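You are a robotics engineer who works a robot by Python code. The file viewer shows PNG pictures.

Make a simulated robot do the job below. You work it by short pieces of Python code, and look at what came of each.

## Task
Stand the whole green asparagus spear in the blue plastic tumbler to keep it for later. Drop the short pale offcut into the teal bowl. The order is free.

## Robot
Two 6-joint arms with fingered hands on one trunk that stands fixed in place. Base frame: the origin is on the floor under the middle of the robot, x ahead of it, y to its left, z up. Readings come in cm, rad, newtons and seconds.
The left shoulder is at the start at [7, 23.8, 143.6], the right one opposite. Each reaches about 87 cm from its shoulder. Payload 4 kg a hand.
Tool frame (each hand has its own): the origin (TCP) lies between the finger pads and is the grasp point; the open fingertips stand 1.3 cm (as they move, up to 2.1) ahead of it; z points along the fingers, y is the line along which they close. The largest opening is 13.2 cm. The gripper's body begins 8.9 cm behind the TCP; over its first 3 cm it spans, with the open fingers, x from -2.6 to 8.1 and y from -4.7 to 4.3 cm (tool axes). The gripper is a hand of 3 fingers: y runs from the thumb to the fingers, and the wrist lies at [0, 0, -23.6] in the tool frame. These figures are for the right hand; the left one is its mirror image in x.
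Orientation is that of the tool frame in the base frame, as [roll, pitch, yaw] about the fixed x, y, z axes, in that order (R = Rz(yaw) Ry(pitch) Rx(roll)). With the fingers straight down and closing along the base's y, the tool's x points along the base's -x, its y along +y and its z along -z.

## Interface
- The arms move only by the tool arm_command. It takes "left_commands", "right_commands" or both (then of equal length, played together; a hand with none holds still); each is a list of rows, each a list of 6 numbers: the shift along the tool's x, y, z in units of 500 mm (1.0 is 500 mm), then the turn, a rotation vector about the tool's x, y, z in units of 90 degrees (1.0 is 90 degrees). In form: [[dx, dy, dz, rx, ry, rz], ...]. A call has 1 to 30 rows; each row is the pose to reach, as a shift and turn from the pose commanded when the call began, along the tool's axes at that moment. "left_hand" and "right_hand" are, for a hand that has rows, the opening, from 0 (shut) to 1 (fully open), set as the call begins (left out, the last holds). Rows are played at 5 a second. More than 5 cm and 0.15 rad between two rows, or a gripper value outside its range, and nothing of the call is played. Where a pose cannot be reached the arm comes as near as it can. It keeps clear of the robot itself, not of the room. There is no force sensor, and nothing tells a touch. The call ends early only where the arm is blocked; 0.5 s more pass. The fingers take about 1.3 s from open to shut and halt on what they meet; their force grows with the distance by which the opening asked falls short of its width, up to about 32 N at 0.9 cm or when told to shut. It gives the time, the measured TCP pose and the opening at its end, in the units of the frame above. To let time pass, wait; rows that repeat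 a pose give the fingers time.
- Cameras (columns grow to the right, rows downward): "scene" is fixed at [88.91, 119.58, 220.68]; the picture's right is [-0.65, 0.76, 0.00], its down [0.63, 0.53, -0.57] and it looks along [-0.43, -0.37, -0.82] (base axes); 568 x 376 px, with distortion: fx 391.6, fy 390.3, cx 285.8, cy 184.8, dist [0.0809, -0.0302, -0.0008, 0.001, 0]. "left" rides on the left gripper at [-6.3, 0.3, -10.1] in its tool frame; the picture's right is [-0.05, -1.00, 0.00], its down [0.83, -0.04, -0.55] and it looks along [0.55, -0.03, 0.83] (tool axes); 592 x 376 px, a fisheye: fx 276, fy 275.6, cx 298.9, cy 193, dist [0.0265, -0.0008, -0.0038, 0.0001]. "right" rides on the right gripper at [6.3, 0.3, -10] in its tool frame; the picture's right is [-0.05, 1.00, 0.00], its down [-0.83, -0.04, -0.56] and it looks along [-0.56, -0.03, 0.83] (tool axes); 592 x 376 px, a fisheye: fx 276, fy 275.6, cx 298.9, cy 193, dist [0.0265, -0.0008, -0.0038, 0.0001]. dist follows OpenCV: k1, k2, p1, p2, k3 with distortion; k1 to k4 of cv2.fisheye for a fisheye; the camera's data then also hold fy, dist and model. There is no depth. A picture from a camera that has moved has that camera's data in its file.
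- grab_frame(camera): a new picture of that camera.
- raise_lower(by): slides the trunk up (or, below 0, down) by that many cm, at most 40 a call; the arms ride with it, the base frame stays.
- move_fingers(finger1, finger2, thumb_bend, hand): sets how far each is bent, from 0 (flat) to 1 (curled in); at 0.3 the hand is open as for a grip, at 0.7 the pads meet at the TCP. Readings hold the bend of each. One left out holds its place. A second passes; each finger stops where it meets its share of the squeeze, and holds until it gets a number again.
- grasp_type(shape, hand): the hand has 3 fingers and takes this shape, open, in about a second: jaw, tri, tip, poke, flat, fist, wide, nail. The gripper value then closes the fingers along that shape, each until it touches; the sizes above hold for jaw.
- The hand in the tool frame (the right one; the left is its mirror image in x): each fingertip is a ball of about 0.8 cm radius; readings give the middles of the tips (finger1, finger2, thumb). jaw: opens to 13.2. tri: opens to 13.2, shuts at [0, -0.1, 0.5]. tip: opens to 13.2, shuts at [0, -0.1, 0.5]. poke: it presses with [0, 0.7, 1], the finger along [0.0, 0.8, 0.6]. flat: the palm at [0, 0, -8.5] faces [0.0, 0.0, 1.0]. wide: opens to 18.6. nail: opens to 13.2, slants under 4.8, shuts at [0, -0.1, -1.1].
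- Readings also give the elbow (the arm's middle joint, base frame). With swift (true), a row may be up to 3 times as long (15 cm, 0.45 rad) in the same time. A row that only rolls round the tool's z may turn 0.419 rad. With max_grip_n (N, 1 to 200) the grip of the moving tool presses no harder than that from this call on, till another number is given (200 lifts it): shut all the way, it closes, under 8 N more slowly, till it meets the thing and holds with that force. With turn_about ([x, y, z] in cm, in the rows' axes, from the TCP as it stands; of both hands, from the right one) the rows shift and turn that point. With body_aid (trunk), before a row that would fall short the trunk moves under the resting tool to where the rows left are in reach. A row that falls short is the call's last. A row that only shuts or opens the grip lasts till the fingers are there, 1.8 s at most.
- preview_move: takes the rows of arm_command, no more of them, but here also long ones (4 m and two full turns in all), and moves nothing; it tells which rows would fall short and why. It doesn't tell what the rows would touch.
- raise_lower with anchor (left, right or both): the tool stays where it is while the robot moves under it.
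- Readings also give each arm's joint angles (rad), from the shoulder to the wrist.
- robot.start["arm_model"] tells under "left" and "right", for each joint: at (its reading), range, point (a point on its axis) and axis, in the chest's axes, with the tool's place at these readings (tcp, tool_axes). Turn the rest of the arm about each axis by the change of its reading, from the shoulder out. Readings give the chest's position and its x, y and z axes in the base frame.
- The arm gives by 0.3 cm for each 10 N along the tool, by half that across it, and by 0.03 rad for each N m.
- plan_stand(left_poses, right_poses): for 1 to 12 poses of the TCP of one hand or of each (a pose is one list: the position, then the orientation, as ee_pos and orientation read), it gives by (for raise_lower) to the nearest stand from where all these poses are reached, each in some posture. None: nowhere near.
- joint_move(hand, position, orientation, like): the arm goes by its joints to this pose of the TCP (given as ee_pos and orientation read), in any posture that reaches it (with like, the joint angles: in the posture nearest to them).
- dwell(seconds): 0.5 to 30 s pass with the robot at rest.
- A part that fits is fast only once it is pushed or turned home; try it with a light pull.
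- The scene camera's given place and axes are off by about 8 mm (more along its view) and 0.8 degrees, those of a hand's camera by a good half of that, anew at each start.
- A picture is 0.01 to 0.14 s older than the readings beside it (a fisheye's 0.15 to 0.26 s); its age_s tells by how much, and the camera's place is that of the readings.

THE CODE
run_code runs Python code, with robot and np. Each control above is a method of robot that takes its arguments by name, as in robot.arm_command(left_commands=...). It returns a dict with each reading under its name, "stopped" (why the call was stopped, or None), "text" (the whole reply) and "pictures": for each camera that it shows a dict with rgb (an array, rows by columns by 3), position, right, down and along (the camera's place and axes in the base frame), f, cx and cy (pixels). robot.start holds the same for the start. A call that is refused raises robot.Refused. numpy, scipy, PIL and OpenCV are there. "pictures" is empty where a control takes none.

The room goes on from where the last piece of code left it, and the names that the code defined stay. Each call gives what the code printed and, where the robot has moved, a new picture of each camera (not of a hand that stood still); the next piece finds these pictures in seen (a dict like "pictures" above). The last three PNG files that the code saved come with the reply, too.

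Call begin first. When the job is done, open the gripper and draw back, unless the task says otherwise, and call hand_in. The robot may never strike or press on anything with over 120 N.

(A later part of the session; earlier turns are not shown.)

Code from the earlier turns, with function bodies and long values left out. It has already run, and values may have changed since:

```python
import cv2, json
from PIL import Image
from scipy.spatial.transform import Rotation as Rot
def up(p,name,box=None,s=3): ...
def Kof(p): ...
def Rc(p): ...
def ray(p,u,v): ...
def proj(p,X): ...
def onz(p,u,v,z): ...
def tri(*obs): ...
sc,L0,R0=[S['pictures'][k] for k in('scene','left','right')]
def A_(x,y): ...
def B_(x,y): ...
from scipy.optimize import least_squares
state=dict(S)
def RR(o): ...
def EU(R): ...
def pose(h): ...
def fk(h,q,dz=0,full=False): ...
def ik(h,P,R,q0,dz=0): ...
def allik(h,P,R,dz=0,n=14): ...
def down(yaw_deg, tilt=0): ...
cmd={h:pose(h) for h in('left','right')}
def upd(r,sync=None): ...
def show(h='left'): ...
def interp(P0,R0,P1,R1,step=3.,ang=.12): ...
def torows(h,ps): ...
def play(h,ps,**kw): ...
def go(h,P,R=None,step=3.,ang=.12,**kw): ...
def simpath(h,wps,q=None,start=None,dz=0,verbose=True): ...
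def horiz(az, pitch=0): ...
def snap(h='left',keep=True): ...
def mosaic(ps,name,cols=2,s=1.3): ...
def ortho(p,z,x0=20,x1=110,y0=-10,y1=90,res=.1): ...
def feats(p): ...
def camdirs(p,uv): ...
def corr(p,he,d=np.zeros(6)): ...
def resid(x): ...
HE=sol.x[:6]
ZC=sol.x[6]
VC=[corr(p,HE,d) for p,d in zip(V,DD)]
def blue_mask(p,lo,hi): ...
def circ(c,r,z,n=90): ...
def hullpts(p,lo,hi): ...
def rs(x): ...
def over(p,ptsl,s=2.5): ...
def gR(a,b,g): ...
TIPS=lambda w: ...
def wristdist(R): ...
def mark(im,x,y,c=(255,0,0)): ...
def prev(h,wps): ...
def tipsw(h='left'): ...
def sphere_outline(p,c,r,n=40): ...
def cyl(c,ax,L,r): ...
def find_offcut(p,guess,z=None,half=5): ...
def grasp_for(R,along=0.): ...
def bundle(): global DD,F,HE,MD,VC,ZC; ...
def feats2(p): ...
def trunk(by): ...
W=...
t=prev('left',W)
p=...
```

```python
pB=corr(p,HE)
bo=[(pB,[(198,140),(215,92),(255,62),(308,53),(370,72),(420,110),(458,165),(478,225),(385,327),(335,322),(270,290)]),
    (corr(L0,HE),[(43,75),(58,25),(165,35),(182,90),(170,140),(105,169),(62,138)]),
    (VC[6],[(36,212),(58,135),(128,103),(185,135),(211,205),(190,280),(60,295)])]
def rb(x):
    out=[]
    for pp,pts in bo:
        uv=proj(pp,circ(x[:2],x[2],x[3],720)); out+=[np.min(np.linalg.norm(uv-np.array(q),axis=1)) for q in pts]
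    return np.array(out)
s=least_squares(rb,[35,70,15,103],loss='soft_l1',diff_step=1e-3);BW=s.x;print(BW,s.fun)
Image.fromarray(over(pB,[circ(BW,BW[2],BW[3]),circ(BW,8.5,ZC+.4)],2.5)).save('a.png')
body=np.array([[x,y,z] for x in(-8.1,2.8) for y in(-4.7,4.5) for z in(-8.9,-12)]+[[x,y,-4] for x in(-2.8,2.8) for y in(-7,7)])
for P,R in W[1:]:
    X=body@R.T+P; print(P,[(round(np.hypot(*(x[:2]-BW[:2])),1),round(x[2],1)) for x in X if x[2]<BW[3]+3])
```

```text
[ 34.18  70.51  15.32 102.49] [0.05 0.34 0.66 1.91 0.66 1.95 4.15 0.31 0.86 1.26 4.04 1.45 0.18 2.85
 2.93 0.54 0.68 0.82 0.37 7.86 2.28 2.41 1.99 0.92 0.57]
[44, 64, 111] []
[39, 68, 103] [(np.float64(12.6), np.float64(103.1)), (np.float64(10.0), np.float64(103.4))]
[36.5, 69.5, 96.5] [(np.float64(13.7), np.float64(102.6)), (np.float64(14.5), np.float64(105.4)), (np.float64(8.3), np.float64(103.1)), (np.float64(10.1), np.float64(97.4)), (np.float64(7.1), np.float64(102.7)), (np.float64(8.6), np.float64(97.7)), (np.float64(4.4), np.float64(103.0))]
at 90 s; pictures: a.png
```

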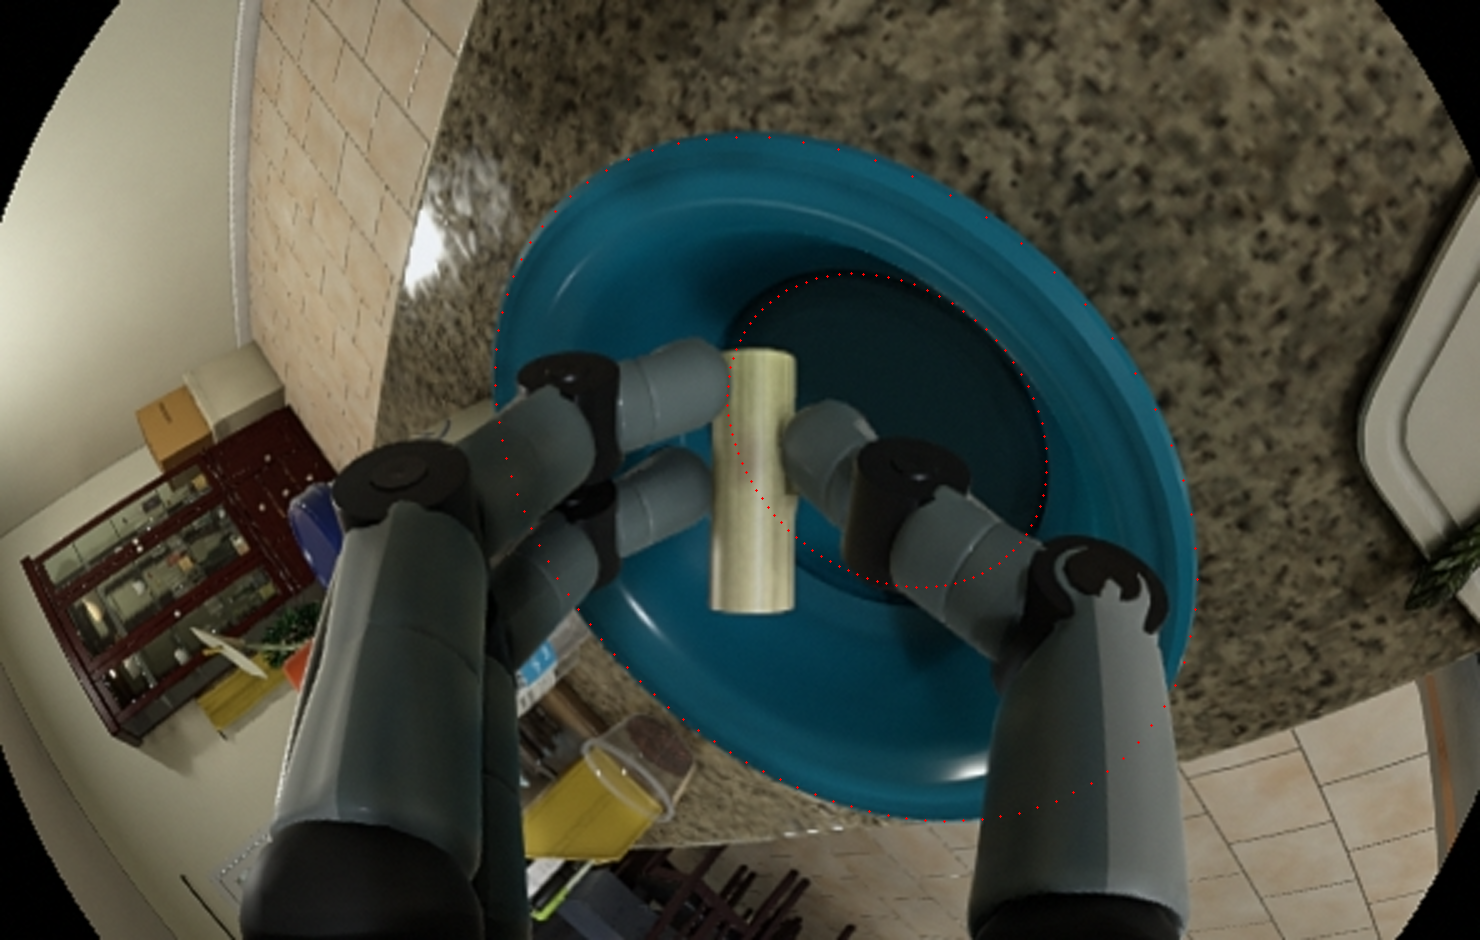

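```python
W2=[([39,69,104],gR(-10,-3,-28)),([34.8,71.3,97.3],gR(-10,-3,-20))]
simpath('left',W2); t=prev('left',W2); print(t)
for P,R in W2:
    X=body@R.T+P; print(P,[(round(float(np.hypot(*(x[:2]-BW[:2]))),1),round(float(x[2]),1)) for x in X if x[2]<BW[3]+3])
if 'every row' in t:
    for P,R in W2: go('left',P,R,step=1.5,ang=.06)
    p=snap(keep=False); show(); up(p,'a.png',None,2)
    if np.linalg.norm(pose('left')[0]-W2[-1][0])<1.5:
        play('left',[cmd['left']]*4,left_hand=0.3); p=snap(keep=False); print(state['left_width'])
```

```text
[ 39.  69. 104.] q [-0.24  1.29  0.    1.56  0.78 -1.32  1.49] maxdq 0.10 err 0.00 elbow [  7.77  54.53 133.19] wrist [ 38.15  57.89 124.85]
[34.8 71.3 97.3] q [-0.3   1.23  0.    1.35  0.92 -1.14  1.31] maxdq 0.08 err 0.00 elbow [  6.68  53.95 131.45] wrist [ 34.54  63.14 119.49]
every row is in reach
left fingertips at the last pose, as now bent (base frame): [[36.8, 72.7, 97.0], [34.4, 73.4, 97.1], [35.1, 70.4, 96.2]]
[39, 69, 104] [(11.7, 104.1), (9.0, 104.4)]
[34.8, 71.3, 97.3] [(11.1, 103.6), (6.9, 104.2), (7.8, 98.5), (7.1, 103.3), (7.4, 98.8), (6.4, 103.6)]
t 93.3 pos [35.29, 71.57, 96.95] ori [2.792, -0.047, 2.969] w 1.34 q [-0.274, 1.208, 0.0, 1.337, 0.904, -1.145, 1.299] elbow [6.73, 54.06, 131.03] chest z 142.65
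3.99
at 96 s; pictures: scene, left, a.png
```

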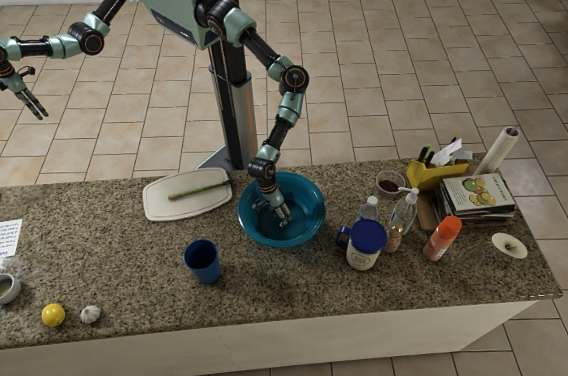

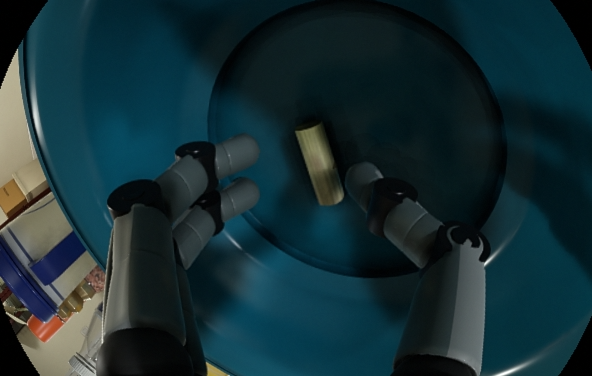

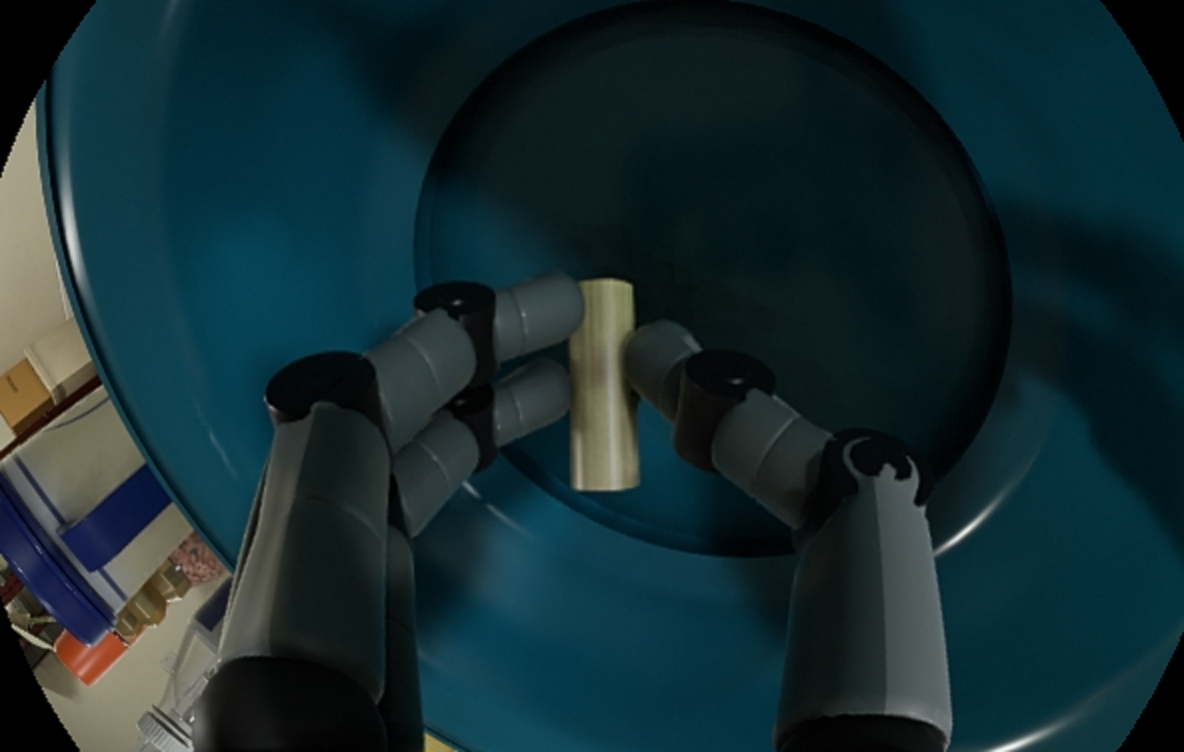

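```python
W=[([39,69,104],gR(-10,-3,-28)),([44,64,112],gR(-10,-3,-32)),([50,44,112],gR(-30,5,-10)),([47,39,110],gR(-120,0,0)),([44,37.5,108],gR(-211,0,0))]
simpath('left',W); t=prev('left',W); print(t)
if 'every row' in t:
    for P,R in W: go('left',P,R,step=2.5,ang=.13)
    pS1=snap(keep=False); show()
```

```text
[ 39.  69. 104.] q [-0.23  1.28  0.    1.55  0.78 -1.32  1.49] maxdq 0.09 err 0.00 elbow [  7.75  54.52 133.12] wrist [ 38.15  57.89 124.85]
[ 44.  64. 112.] q [ 0.1   1.1   0.    1.7   0.54 -1.71  1.41] maxdq 0.10 err 0.00 elbow [ 11.39  52.31 128.43] wrist [ 42.86  51.49 132.02]
[ 50.  44. 112.] q [ 0.35  0.71  0.    1.82  0.65 -1.96  1.18] maxdq 0.07 err 0.00 elbow [ 18.1   44.71 120.9 ] wrist [ 46.19  41.47 135.19]
[ 47.  39. 110.] q [ 0.28  0.7   0.    1.86  0.79 -2.01 -0.31] maxdq 0.11 err 2.14 elbow [ 16.6   44.35 119.86] wrist [ 45.21  40.46 132.9 ]
[ 44.   37.5 108. ] q [ 0.18  0.69  0.    1.96  0.79 -2.01 -1.84] maxdq 0.11 err 2.07 elbow [ 14.36  44.21 118.92] wrist [ 42.96  38.44 131.27]
left hand would fall short: row 4, 5 (row 4: joint 5 at its end (1 is at the shoulder); short by 1.9 cm and 0.489 rad; another posture of the arm reaches the last pose; with body_aid the robot looks for a place from which the rows are in reach)
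left fingertips at the last pose, as now bent (base frame): [[42.0, 36.1, 107.1], [44.0, 34.7, 107.1], [45.9, 40.2, 107.3]]
at 96 s; pictures: scene
```

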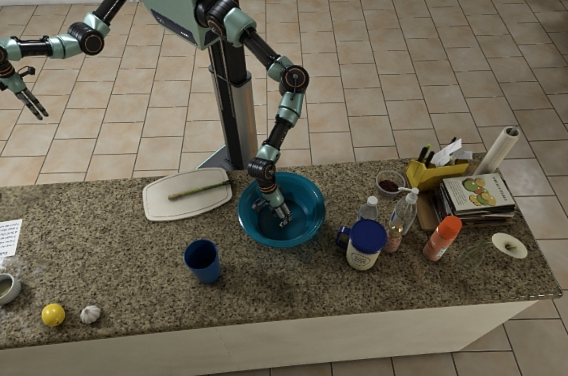

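```python
def tR(a,taz=30,t=0):
    k=np.array([np.sin(np.radians(taz)),-np.cos(np.radians(taz)),0])
    return Rot.from_rotvec(k*np.radians(t)).as_matrix()@gR(a,0,0)
print(tR(0,30,15)[:,2])
for P,R in [([39,69,104],gR(-10,-3,-28)),([44,64,110],gR(-10,-3,-32))]: go('left',P,R,step=2.,ang=.1)
trunk(4)
W=[([52,44,112],tR(-30,40,18)),([50,40,110],tR(-120,30,15)),([46,37.5,108],tR(-211,30,8))]
simpath('left',W); t=prev('left',W); print(t)
if 'every row' in t:
    for P,R in W: go('left',P,R,step=2.5,ang=.13)
    pS1=snap(keep=False); show()
```

```text
[ 0.22  0.13 -0.97]
[ 52.  44. 112.] q [ 0.28  0.6   0.    1.81  0.41 -1.83  1.11] maxdq 0.06 err 0.00 elbow [ 17.31  41.86 122.21] wrist [ 46.41  39.31 134.49]
[ 50.  40. 110.] q [ 0.21  0.55  0.    1.89  0.44 -1.84 -0.4 ] maxdq 0.11 err 0.00 elbow [ 15.66  40.56 120.7 ] wrist [ 44.71  36.95 132.84]
[ 46.   37.5 108. ] q [ 0.14  0.54  0.    1.94  0.5  -1.91 -1.95] maxdq 0.11 err 0.00 elbow [ 13.94  40.17 119.95] wrist [ 43.16  35.86 131.41]
left hand would fall short: row 3 (row 3: joint 5 at its end (1 is at the shoulder); short by 2.8 cm and 2.496 rad; another posture of the arm reaches the last pose; with body_aid the robot looks for a place from which the rows are in reach)
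left fingertips at the last pose, as now bent (base frame): [[44.0, 36.2, 106.8], [46.0, 34.8, 107.0], [47.9, 40.3, 107.7]]
at 100 s; pictures: scene, right, left
```

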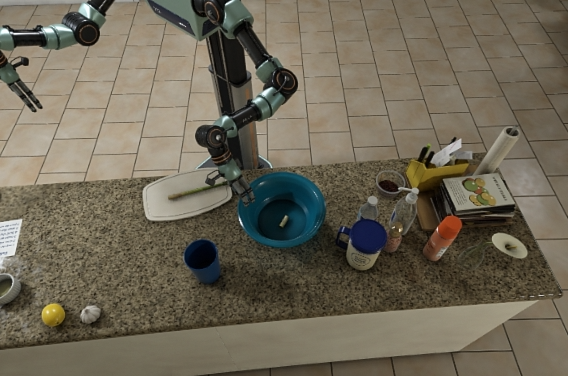

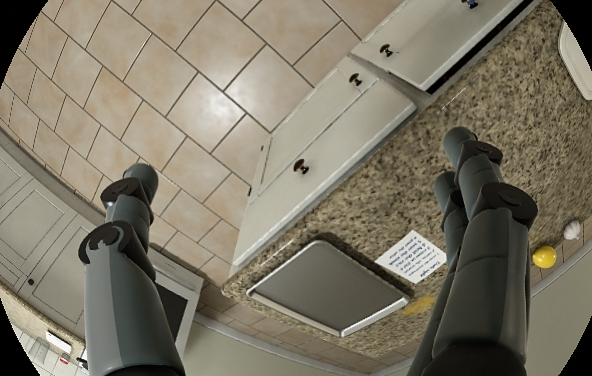

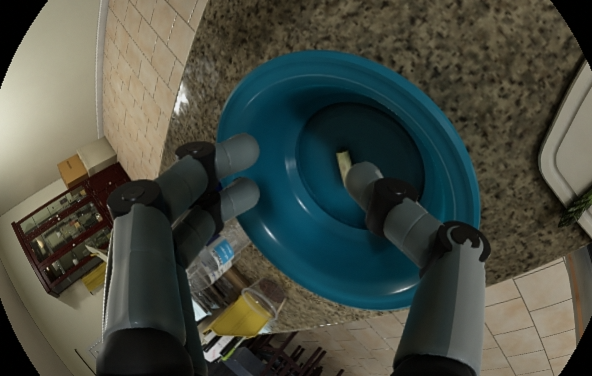

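```python
def safe(h,W,**kw):
    for P,R in W:
        t=prev(h,[(P,R)])
        if 'every row' not in t: print('NOT',P,t); return False
        go(h,P,R,**kw)
    return True
safe('left',W,step=2.5,ang=.13)
pS1=snap(keep=False); show()
```

```text
t 109.3 pos [46.31, 37.82, 107.76] ori [-3.022, -0.069, -0.55] w 3.99 q [0.138, 0.546, 0.0, 1.93, 0.508, -1.901, -1.95] elbow [13.92, 40.43, 120.18] chest z 146.87
at 110 s; pictures: scene, left
```

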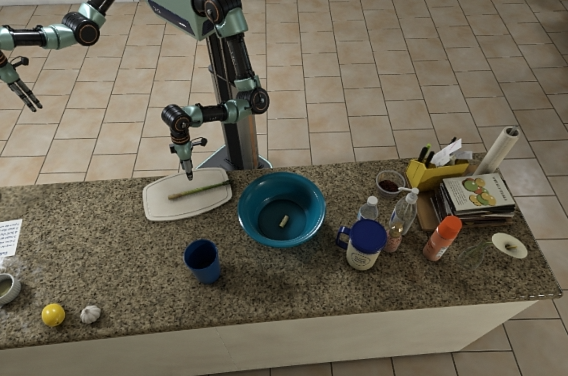

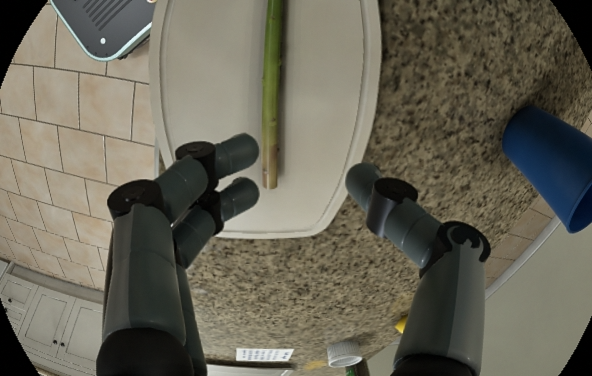

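```python
sd=np.array([-.857,.516,0]); sn=np.array([.516,.857,0]); G0=np.array([39.05,40.85,0])
SV=[pS1]
for off,z in((-5,102),(5,102),(0,100)):
    safe('left',[(G0+sn*off+[0,0,z],tR(-211))],step=2.,left_hand=0.7); SV.append(snap(keep=False))
show()
def strip(p,z,c=np.array([54.9,31.3,0]),s0=-2,s1=28,hw=3,res=.025):
    ss=np.arange(s0,s1,res);ns=np.arange(-hw,hw,res)
    N,Sx=np.meshgrid(ns,ss,indexing='ij')
    X=c+Sx[...,None]*sd+N[...,None]*sn; X[...,2]=z
    uv=proj(p,X.reshape(-1,3)).reshape(N.shape+(2,)).astype(np.float32)
    return cv2.remap(p['rgb'],uv[...,0],uv[...,1],cv2.INTER_CUBIC)
SC=[corr(p,HE) for p in SV]+[VC[7]]
Image.fromarray(np.vstack([strip(p,94.) for p in SC])).save('a.png')
mosaic(SV,'b.png')
```

```text
t 115.1 pos [39.55, 41.18, 99.62] ori [-3.138, -0.003, -0.544] w 8.95 q [-0.098, 0.709, 0.0, 1.84, 0.707, -1.672, -1.939] elbow [7.64, 44.66, 122.25] chest z 146.78
at 116 s; pictures: scene, left, a.png, b.png
```

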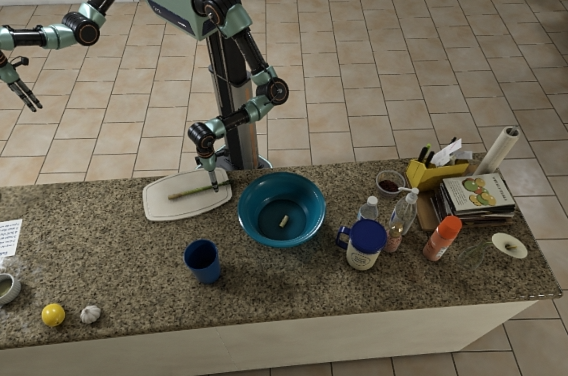

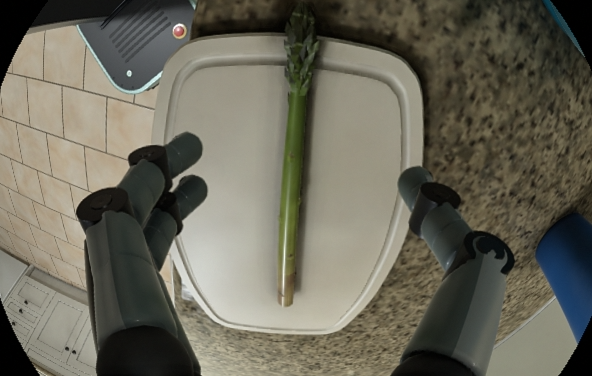

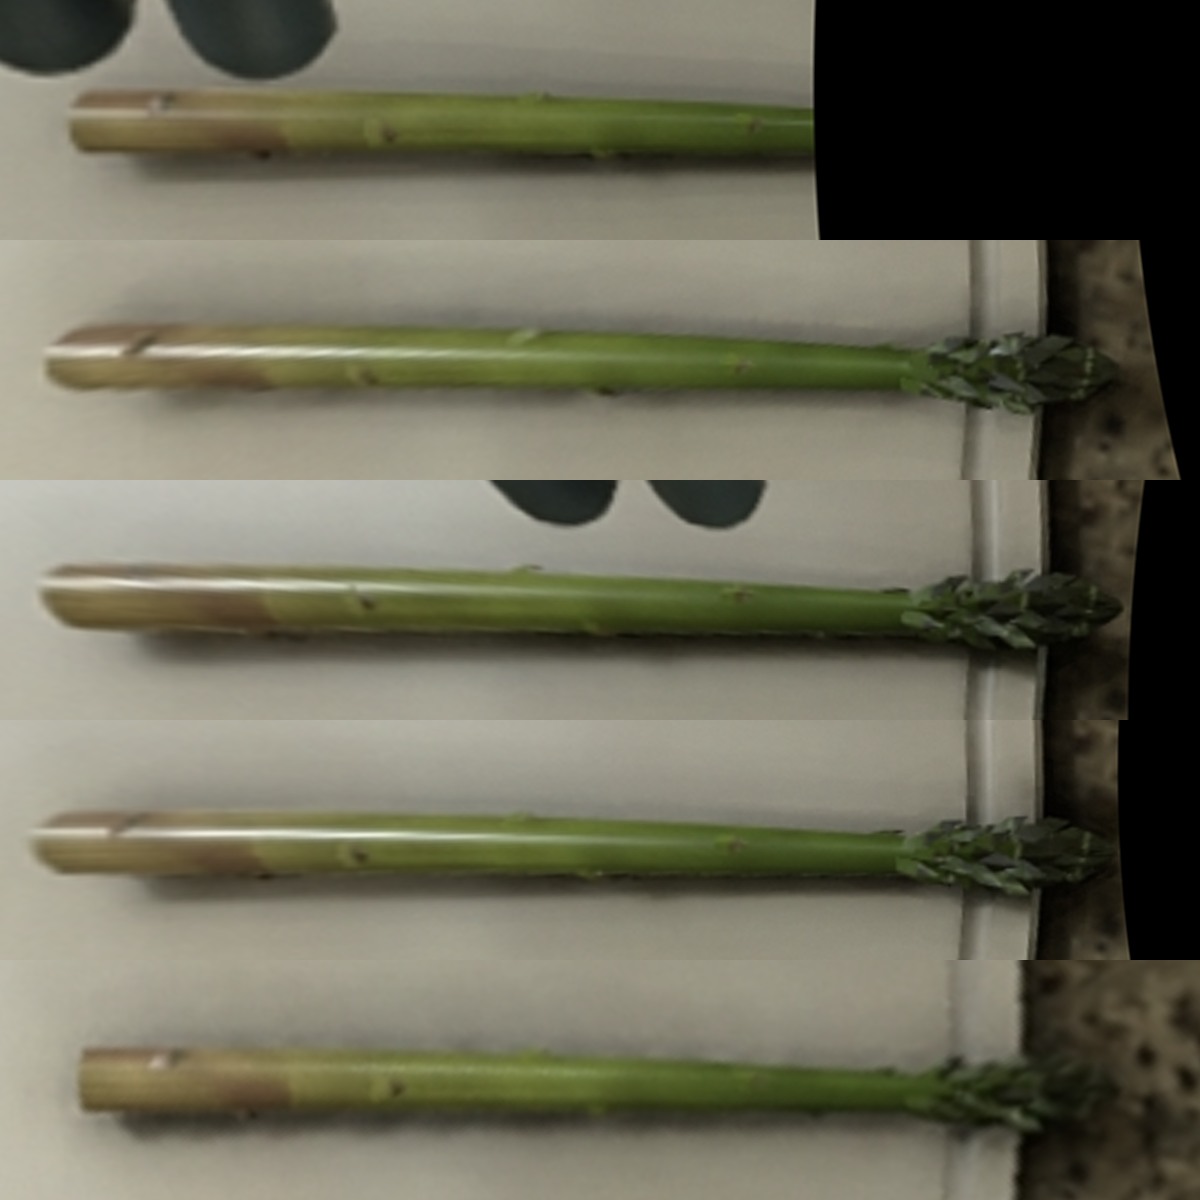

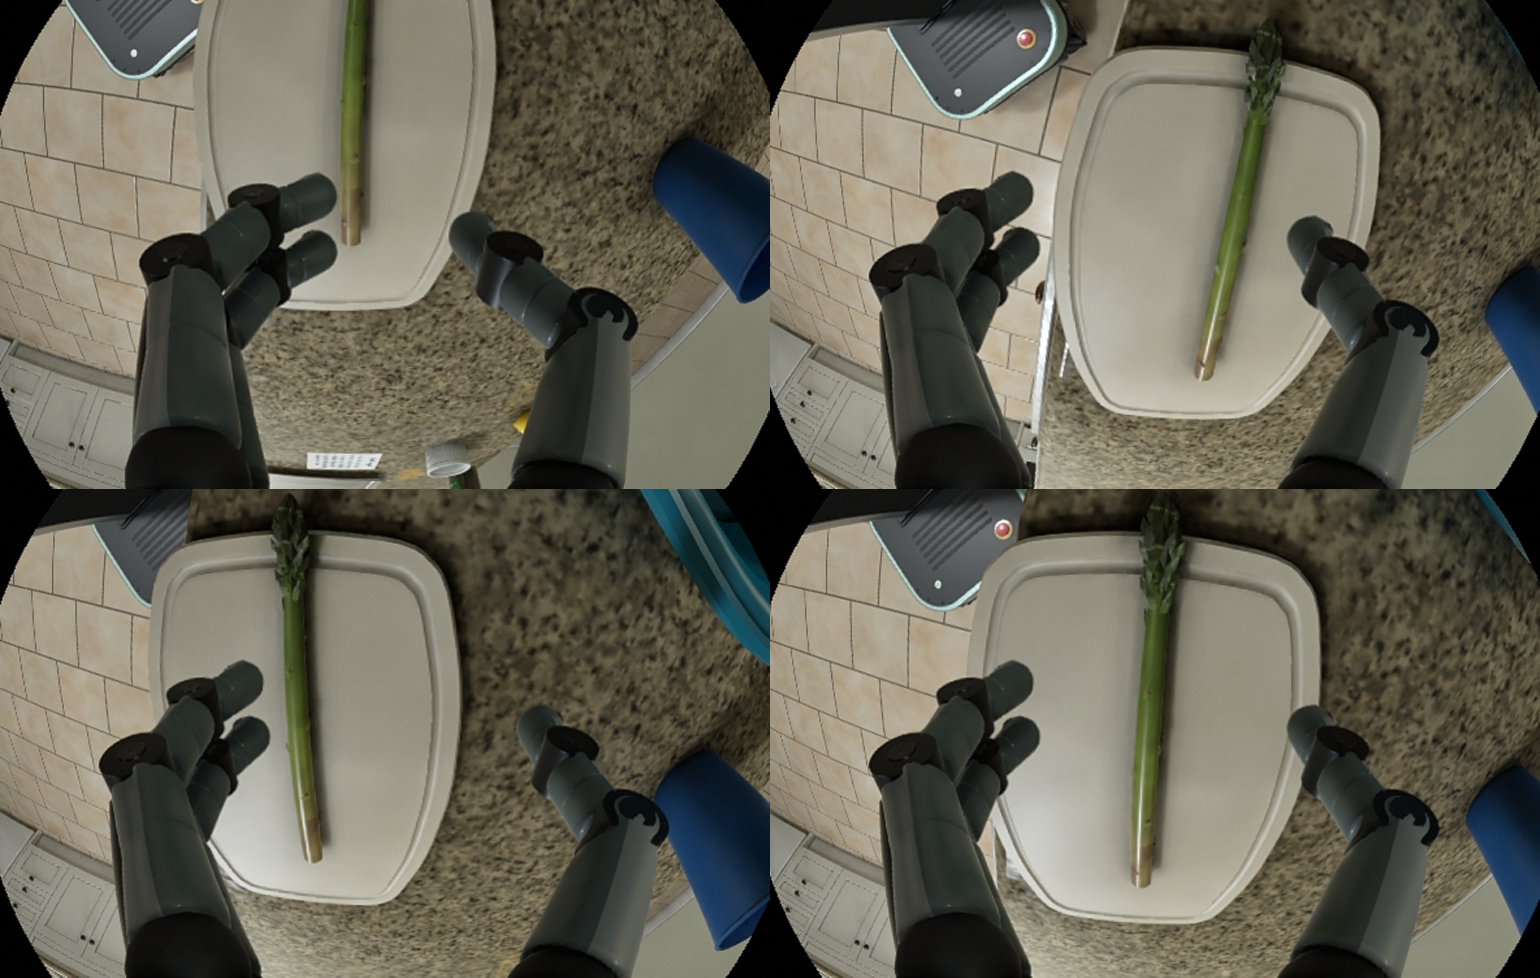

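```python
cmd['left']=(pose('left')[0],cmd['left'][1])
BUTT=np.array([54.9,31.3,94.0]); SG=18.3
GS=BUTT+SG*sd+0.2*sn; RS=tR(-212.5)
safe('left',[(GS+[0,0,4],RS)],step=1.,left_hand=0.22); snap(keep=False)
safe('left',[(GS+[0,0,2.2],RS)],step=.7); p=snap(keep=False); show(); print(GS,tipsw())
pc=corr(p,HE)
im=over(pc,[cyl(GS,sd,5,.6)]+[sphere_outline(pc,t,.8) for t in tipsw()],5)
Image.fromarray(im[200:1400,900:2100]).save('a.png')
Image.fromarray(strip(pc,94.)).save('b.png')
```

```text
t 118.1 pos [39.26, 40.92, 96.29] ori [3.142, -0.001, -0.567] w 3.02 q [-0.103, 0.634, 0.0, 1.765, 0.632, -1.62, -2.023] elbow [7.21, 42.92, 121.05] chest z 146.78
[39.32 40.91 94.  ] [[37.15 39.7  95.75]
 [39.07 38.47 95.79]
 [40.54 42.93 95.91]]
at 119 s; pictures: scene, left, a.png, b.png
```

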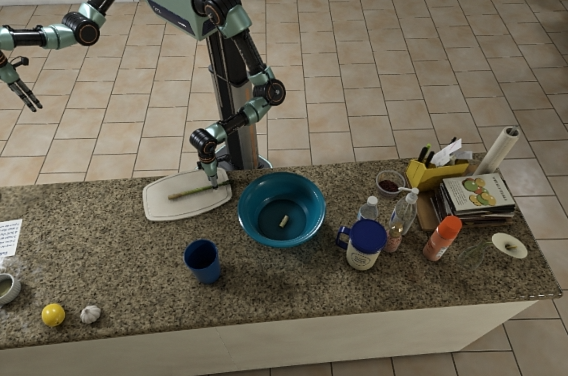

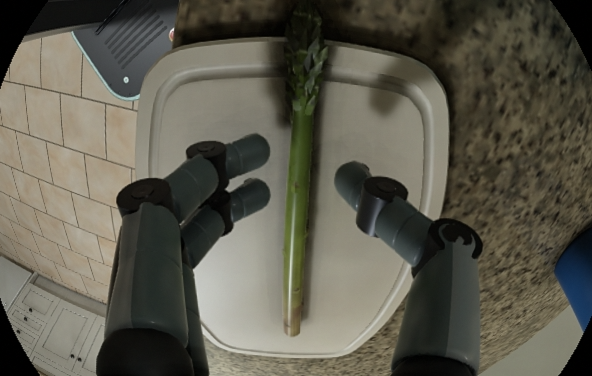

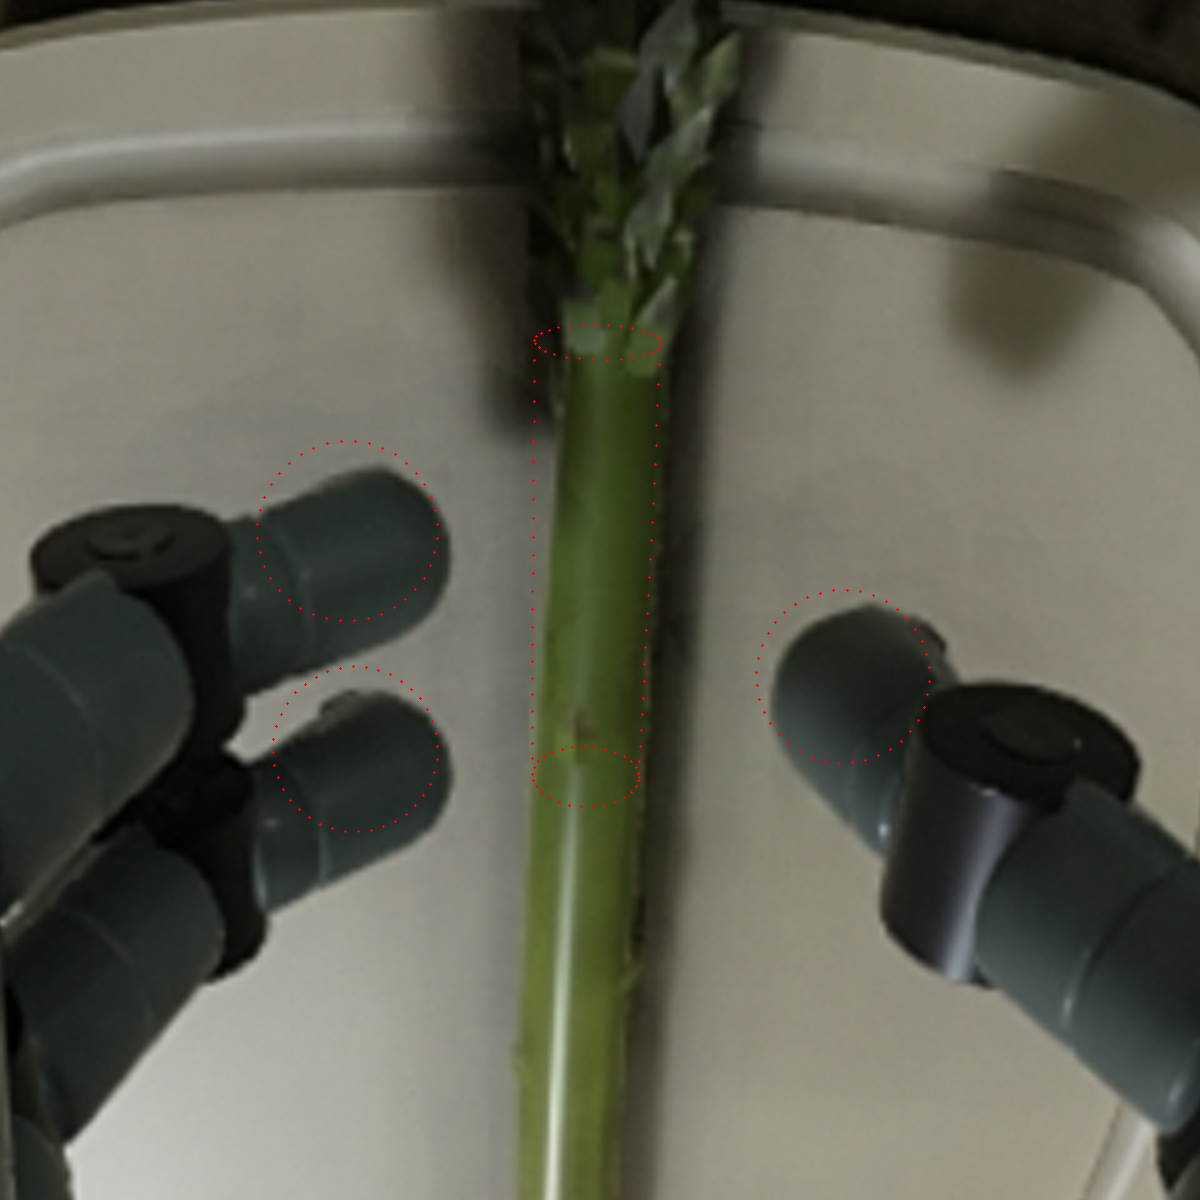

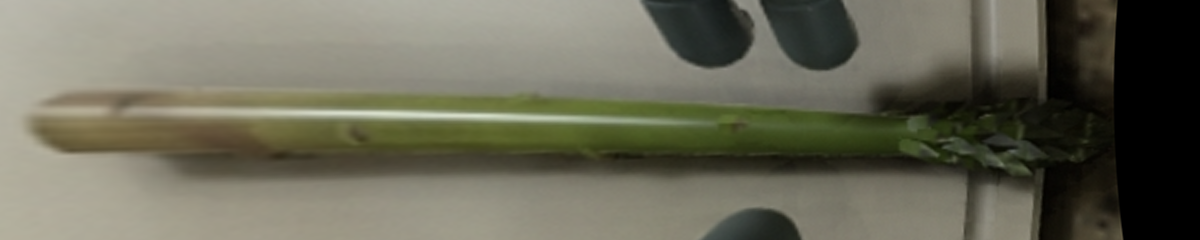

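```python
for dzz in (1.0,.7,.5,.3,.15):
    go('left',GS+[0,0,dzz],RS,step=.4,left_hand=0.18); p=snap(keep=False); e=pose('left')[0][2]-cmd['left'][0][2]; print(dzz,pose('left')[0],'%.2f'%e,tipsw()[:,2],state['left_joint angles'])
    if e>.25: break
up(p,'a.png',(170,40,430,290),4)
```

```text
1.0 [39.28 41.04 95.15] 0.15 [94.6  94.66 94.82] [-0.103, 0.613, 0.0, 1.735, 0.609, -1.599, -2.044]
0.7 [39.32 41.02 94.67] -0.03 [94.2  94.18 94.34] [-0.099, 0.604, 0.0, 1.724, 0.6, -1.592, -2.051]
0.5 [39.23 40.91 94.68] 0.18 [94.21 94.19 94.35] [-0.101, 0.6, 0.0, 1.719, 0.597, -1.588, -2.054]
0.3 [39.37 41.02 94.54] 0.24 [94.07 94.05 94.21] [-0.101, 0.599, 0.0, 1.716, 0.595, -1.585, -2.056]
0.15 [39.24 40.87 94.18] 0.03 [93.71 93.69 93.85] [-0.103, 0.593, 0.0, 1.712, 0.59, -1.581, -2.058]
at 124 s; pictures: scene, left, a.png
```

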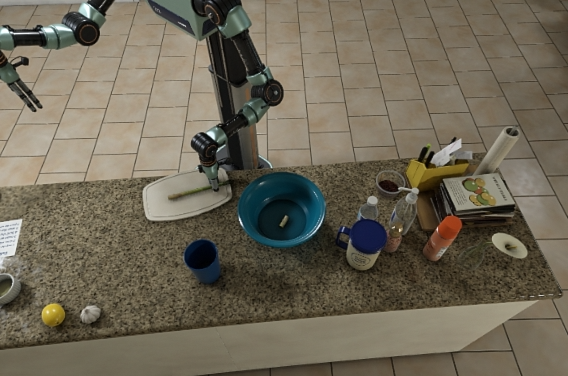

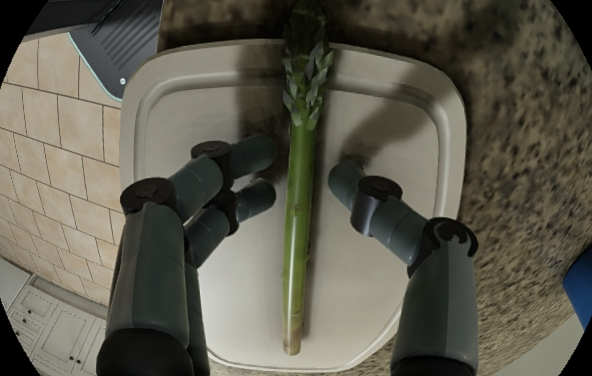

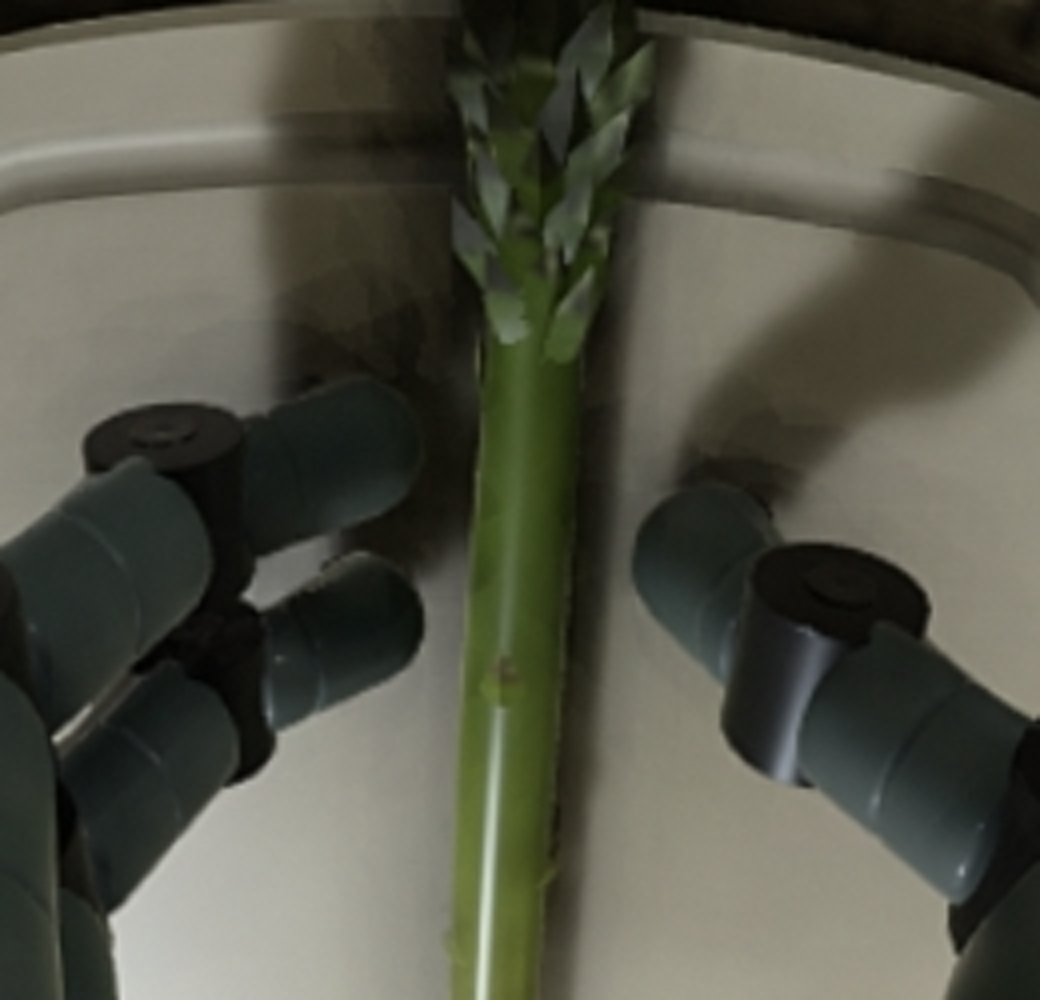

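```python
play('left',[(GS+[0,0,.2],RS)]*8,left_hand=0.,max_grip_n=7.5); upd(robot.dwell(seconds=.7)); pg=snap(keep=False); print(state['left_width'],state['left_fingertips'])
go('left',GS+[0,0,2.7],RS,step=.4); p=snap(keep=False); print(state['left_width'],state['left_fingertips'])
Image.fromarray(np.hstack([cv2.resize(x['rgb'][:,180:420],None,fx=3,fy=3,interpolation=cv2.INTER_CUBIC) for x in(pg,p)])).save('a.png')
```

```text
0.75 [[-1.22, 1.16, 0.47], [1.19, 1.26, 0.39], [0.04, -1.26, 0.37]]
0.7 [[-1.22, 1.16, 0.47], [1.21, 1.23, 0.6], [0.04, -1.26, 0.37]]
at 130 s; pictures: scene, left, a.png
```

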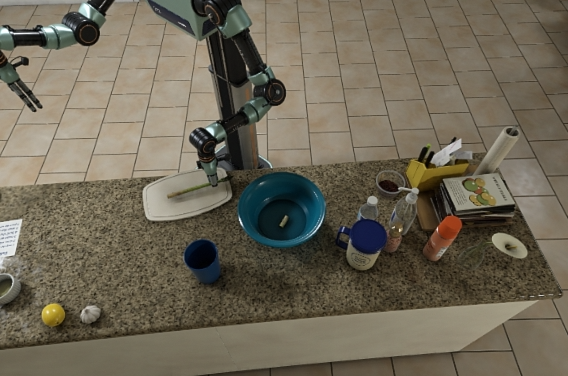

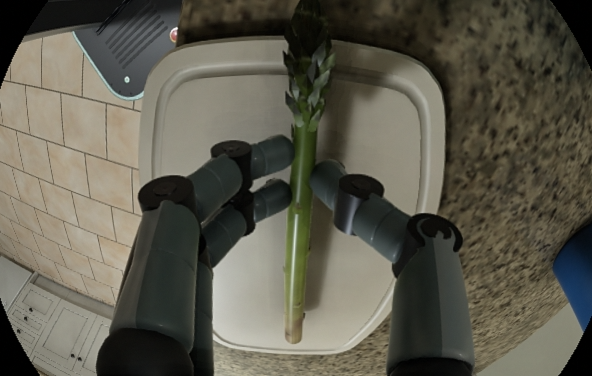

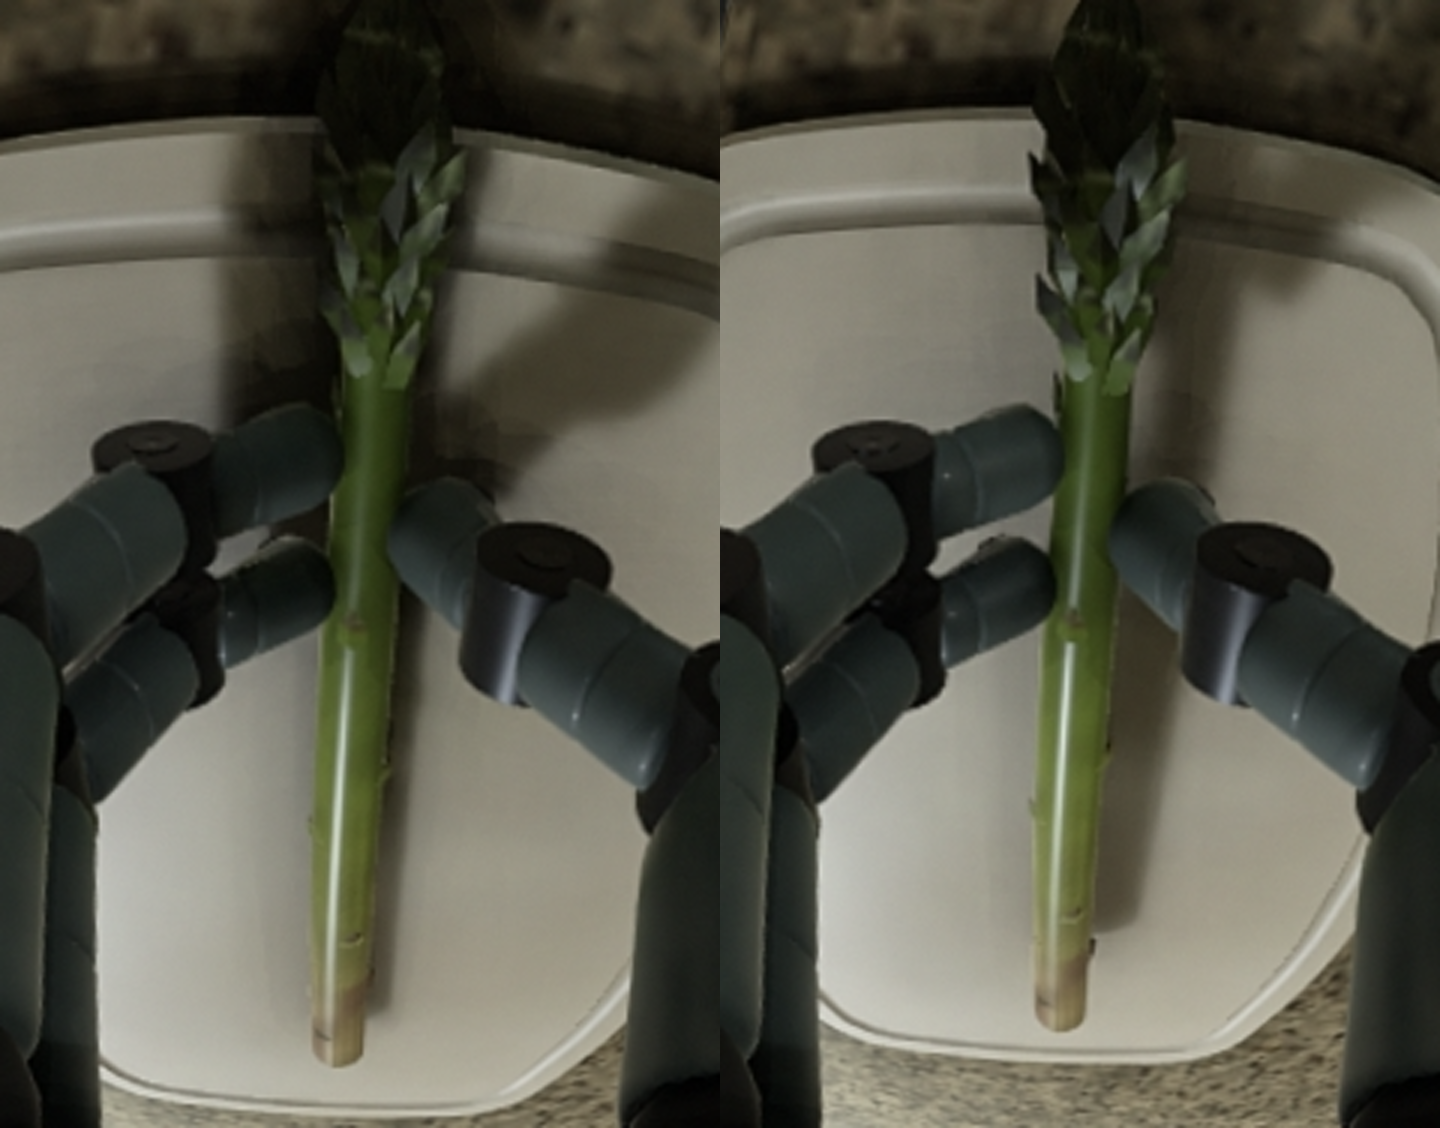

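```python
upd(robot.dwell(seconds=1.5)); p2=snap(keep=False); print(state['left_width'])
Image.fromarray(np.hstack([cv2.resize(x['rgb'][:,240:360],None,fx=3,fy=3,interpolation=cv2.INTER_CUBIC) for x in(pg,p,p2)])).save('a.png')
WS=[(GS+[2,0,9],tR(-212.5,30,3)),([50,41,113],tR(-212.5,30,15)),([50,41,113],tR(-120,30,15)),([50,41,113],tR(-40,30,15)),([50,41,113],tR(25,30,15)),([53,44,122],horiz(25,40)),([60,50,131],horiz(25,10)),([65.8,64.4,130],horiz(25,2)),([67,65,112],horiz(25,15))]
simpath('left',WS)
```

```text
0.7
[ 41.32  40.91 103.  ] q [-0.04  0.72  0.    1.89  0.7  -1.73 -1.94] maxdq 0.04 err 0.00 elbow [  9.16  44.83 122.58] wrist [ 40.25  40.3  126.61]
[ 50.  41. 113.] q [ 0.25  0.62  0.    1.91  0.52 -1.89 -1.99] maxdq 0.06 err 0.00 elbow [ 16.42  42.34 122.26] wrist [ 44.71  37.95 135.84]
[ 50.  41. 113.] q [ 0.25  0.62  0.    1.91  0.52 -1.89 -0.38] maxdq 0.12 err 0.00 elbow [ 16.42  42.34 122.26] wrist [ 44.71  37.95 135.84]
[ 50.  41. 113.] q [ 0.25  0.62  0.    1.91  0.52 -1.89  1.02] maxdq 0.12 err 0.00 elbow [ 16.42  42.34 122.26] wrist [ 44.7   37.95 135.84]
[ 50.  41. 113.] q [ 0.25  0.62  0.    1.91  0.52 -1.89  2.15] maxdq 0.11 err 0.00 elbow [ 16.42  42.34 122.26] wrist [ 44.7   37.95 135.84]
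[ 53.  44. 122.] q [-0.04  0.97  0.    2.23  0.34 -1.38  2.52] maxdq 0.09 err 0.00 elbow [  9.42  50.25 128.7 ] wrist [ 36.59  36.35 137.2 ]
[ 60.  50. 131.] q [-0.03  0.99  0.    2.07 -0.13 -0.95  2.7 ] maxdq 0.11 err 0.00 elbow [  9.57  50.51 129.1 ] wrist [ 38.9   40.16 135.11]
[ 65.8  64.4 130. ] q [ 0.17  0.95  0.    1.49 -0.25 -0.4   2.75] maxdq 0.12 err 0.00 elbow [ 13.1   49.82 128.92] wrist [ 44.39  54.42 130.83]
[ 67.  65. 112.] q [ 0.3   0.68  0.    1.05  0.01 -0.19  2.23] maxdq 0.11 err 0.00 elbow [ 17.34  43.91 123.92] wrist [ 46.3   55.35 118.12]
at 132 s; pictures: scene, a.png
```

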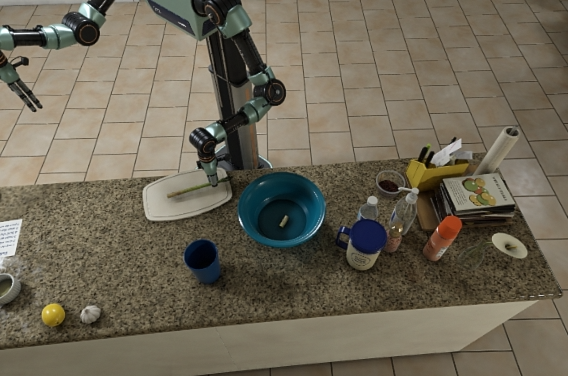

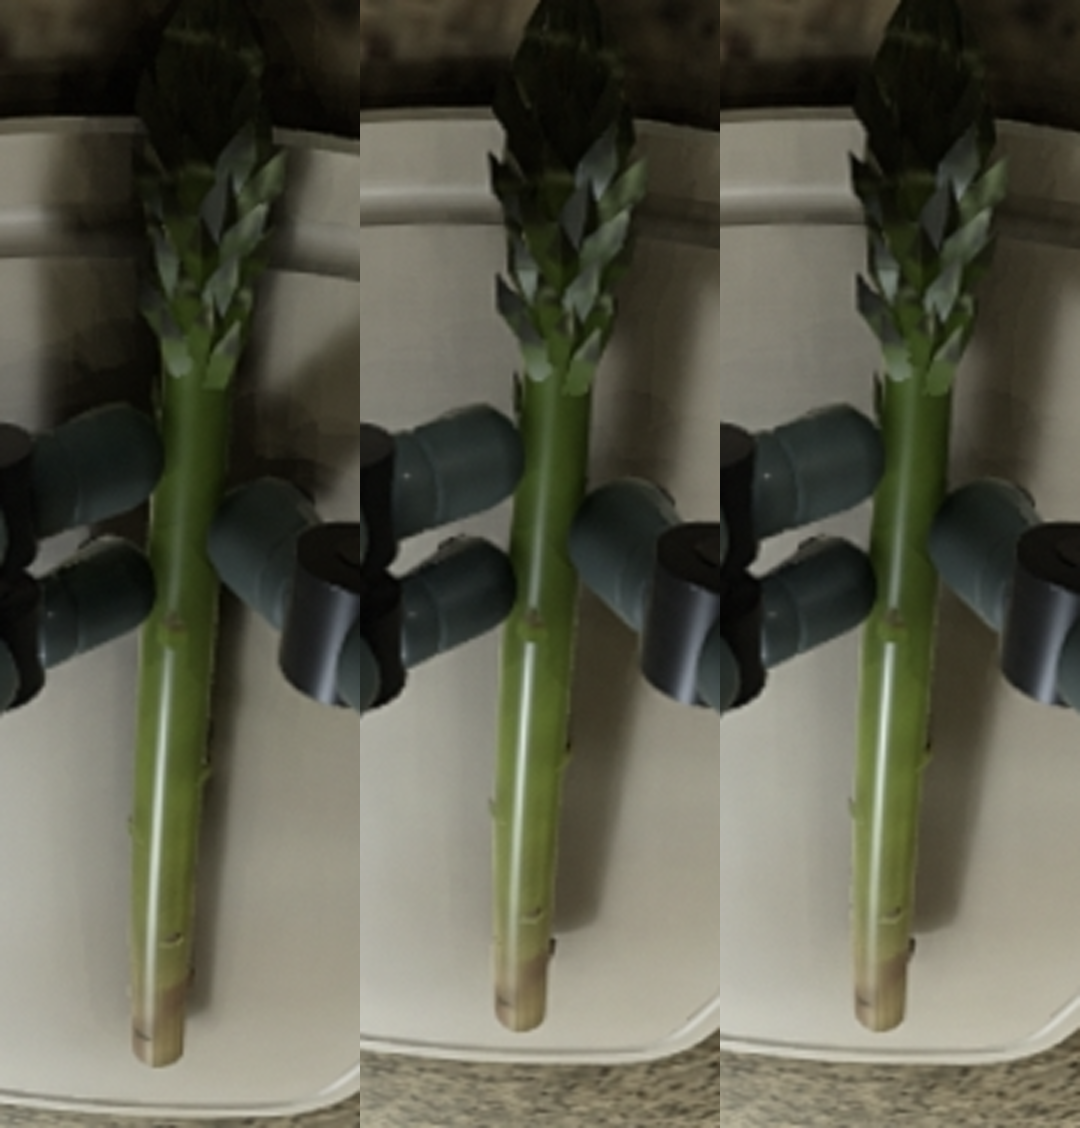

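```python
ok=safe('left',WS[:2],step=1.5,ang=.06)
ok=ok and safe('left',WS[2:5],step=2.,ang=.13)
p=snap(keep=False); print(state['left_width']); up(p,'a.png',None,1.5)
ok=ok and safe('left',[WS[5],([58,48,130],horiz(25,8))],step=2.,ang=.08)
pU=snap(keep=False); show()
```

```text
0.04
t 147.5 pos [57.9, 47.94, 130.03] ori [-3.129, 1.438, -2.697] w 0.04 q [-0.143, 0.998, 0.0, 2.164, -0.276, -0.977, 2.831] elbow [7.52, 50.46, 129.27] chest z 146.8
at 148 s; pictures: scene, left, a.png
```

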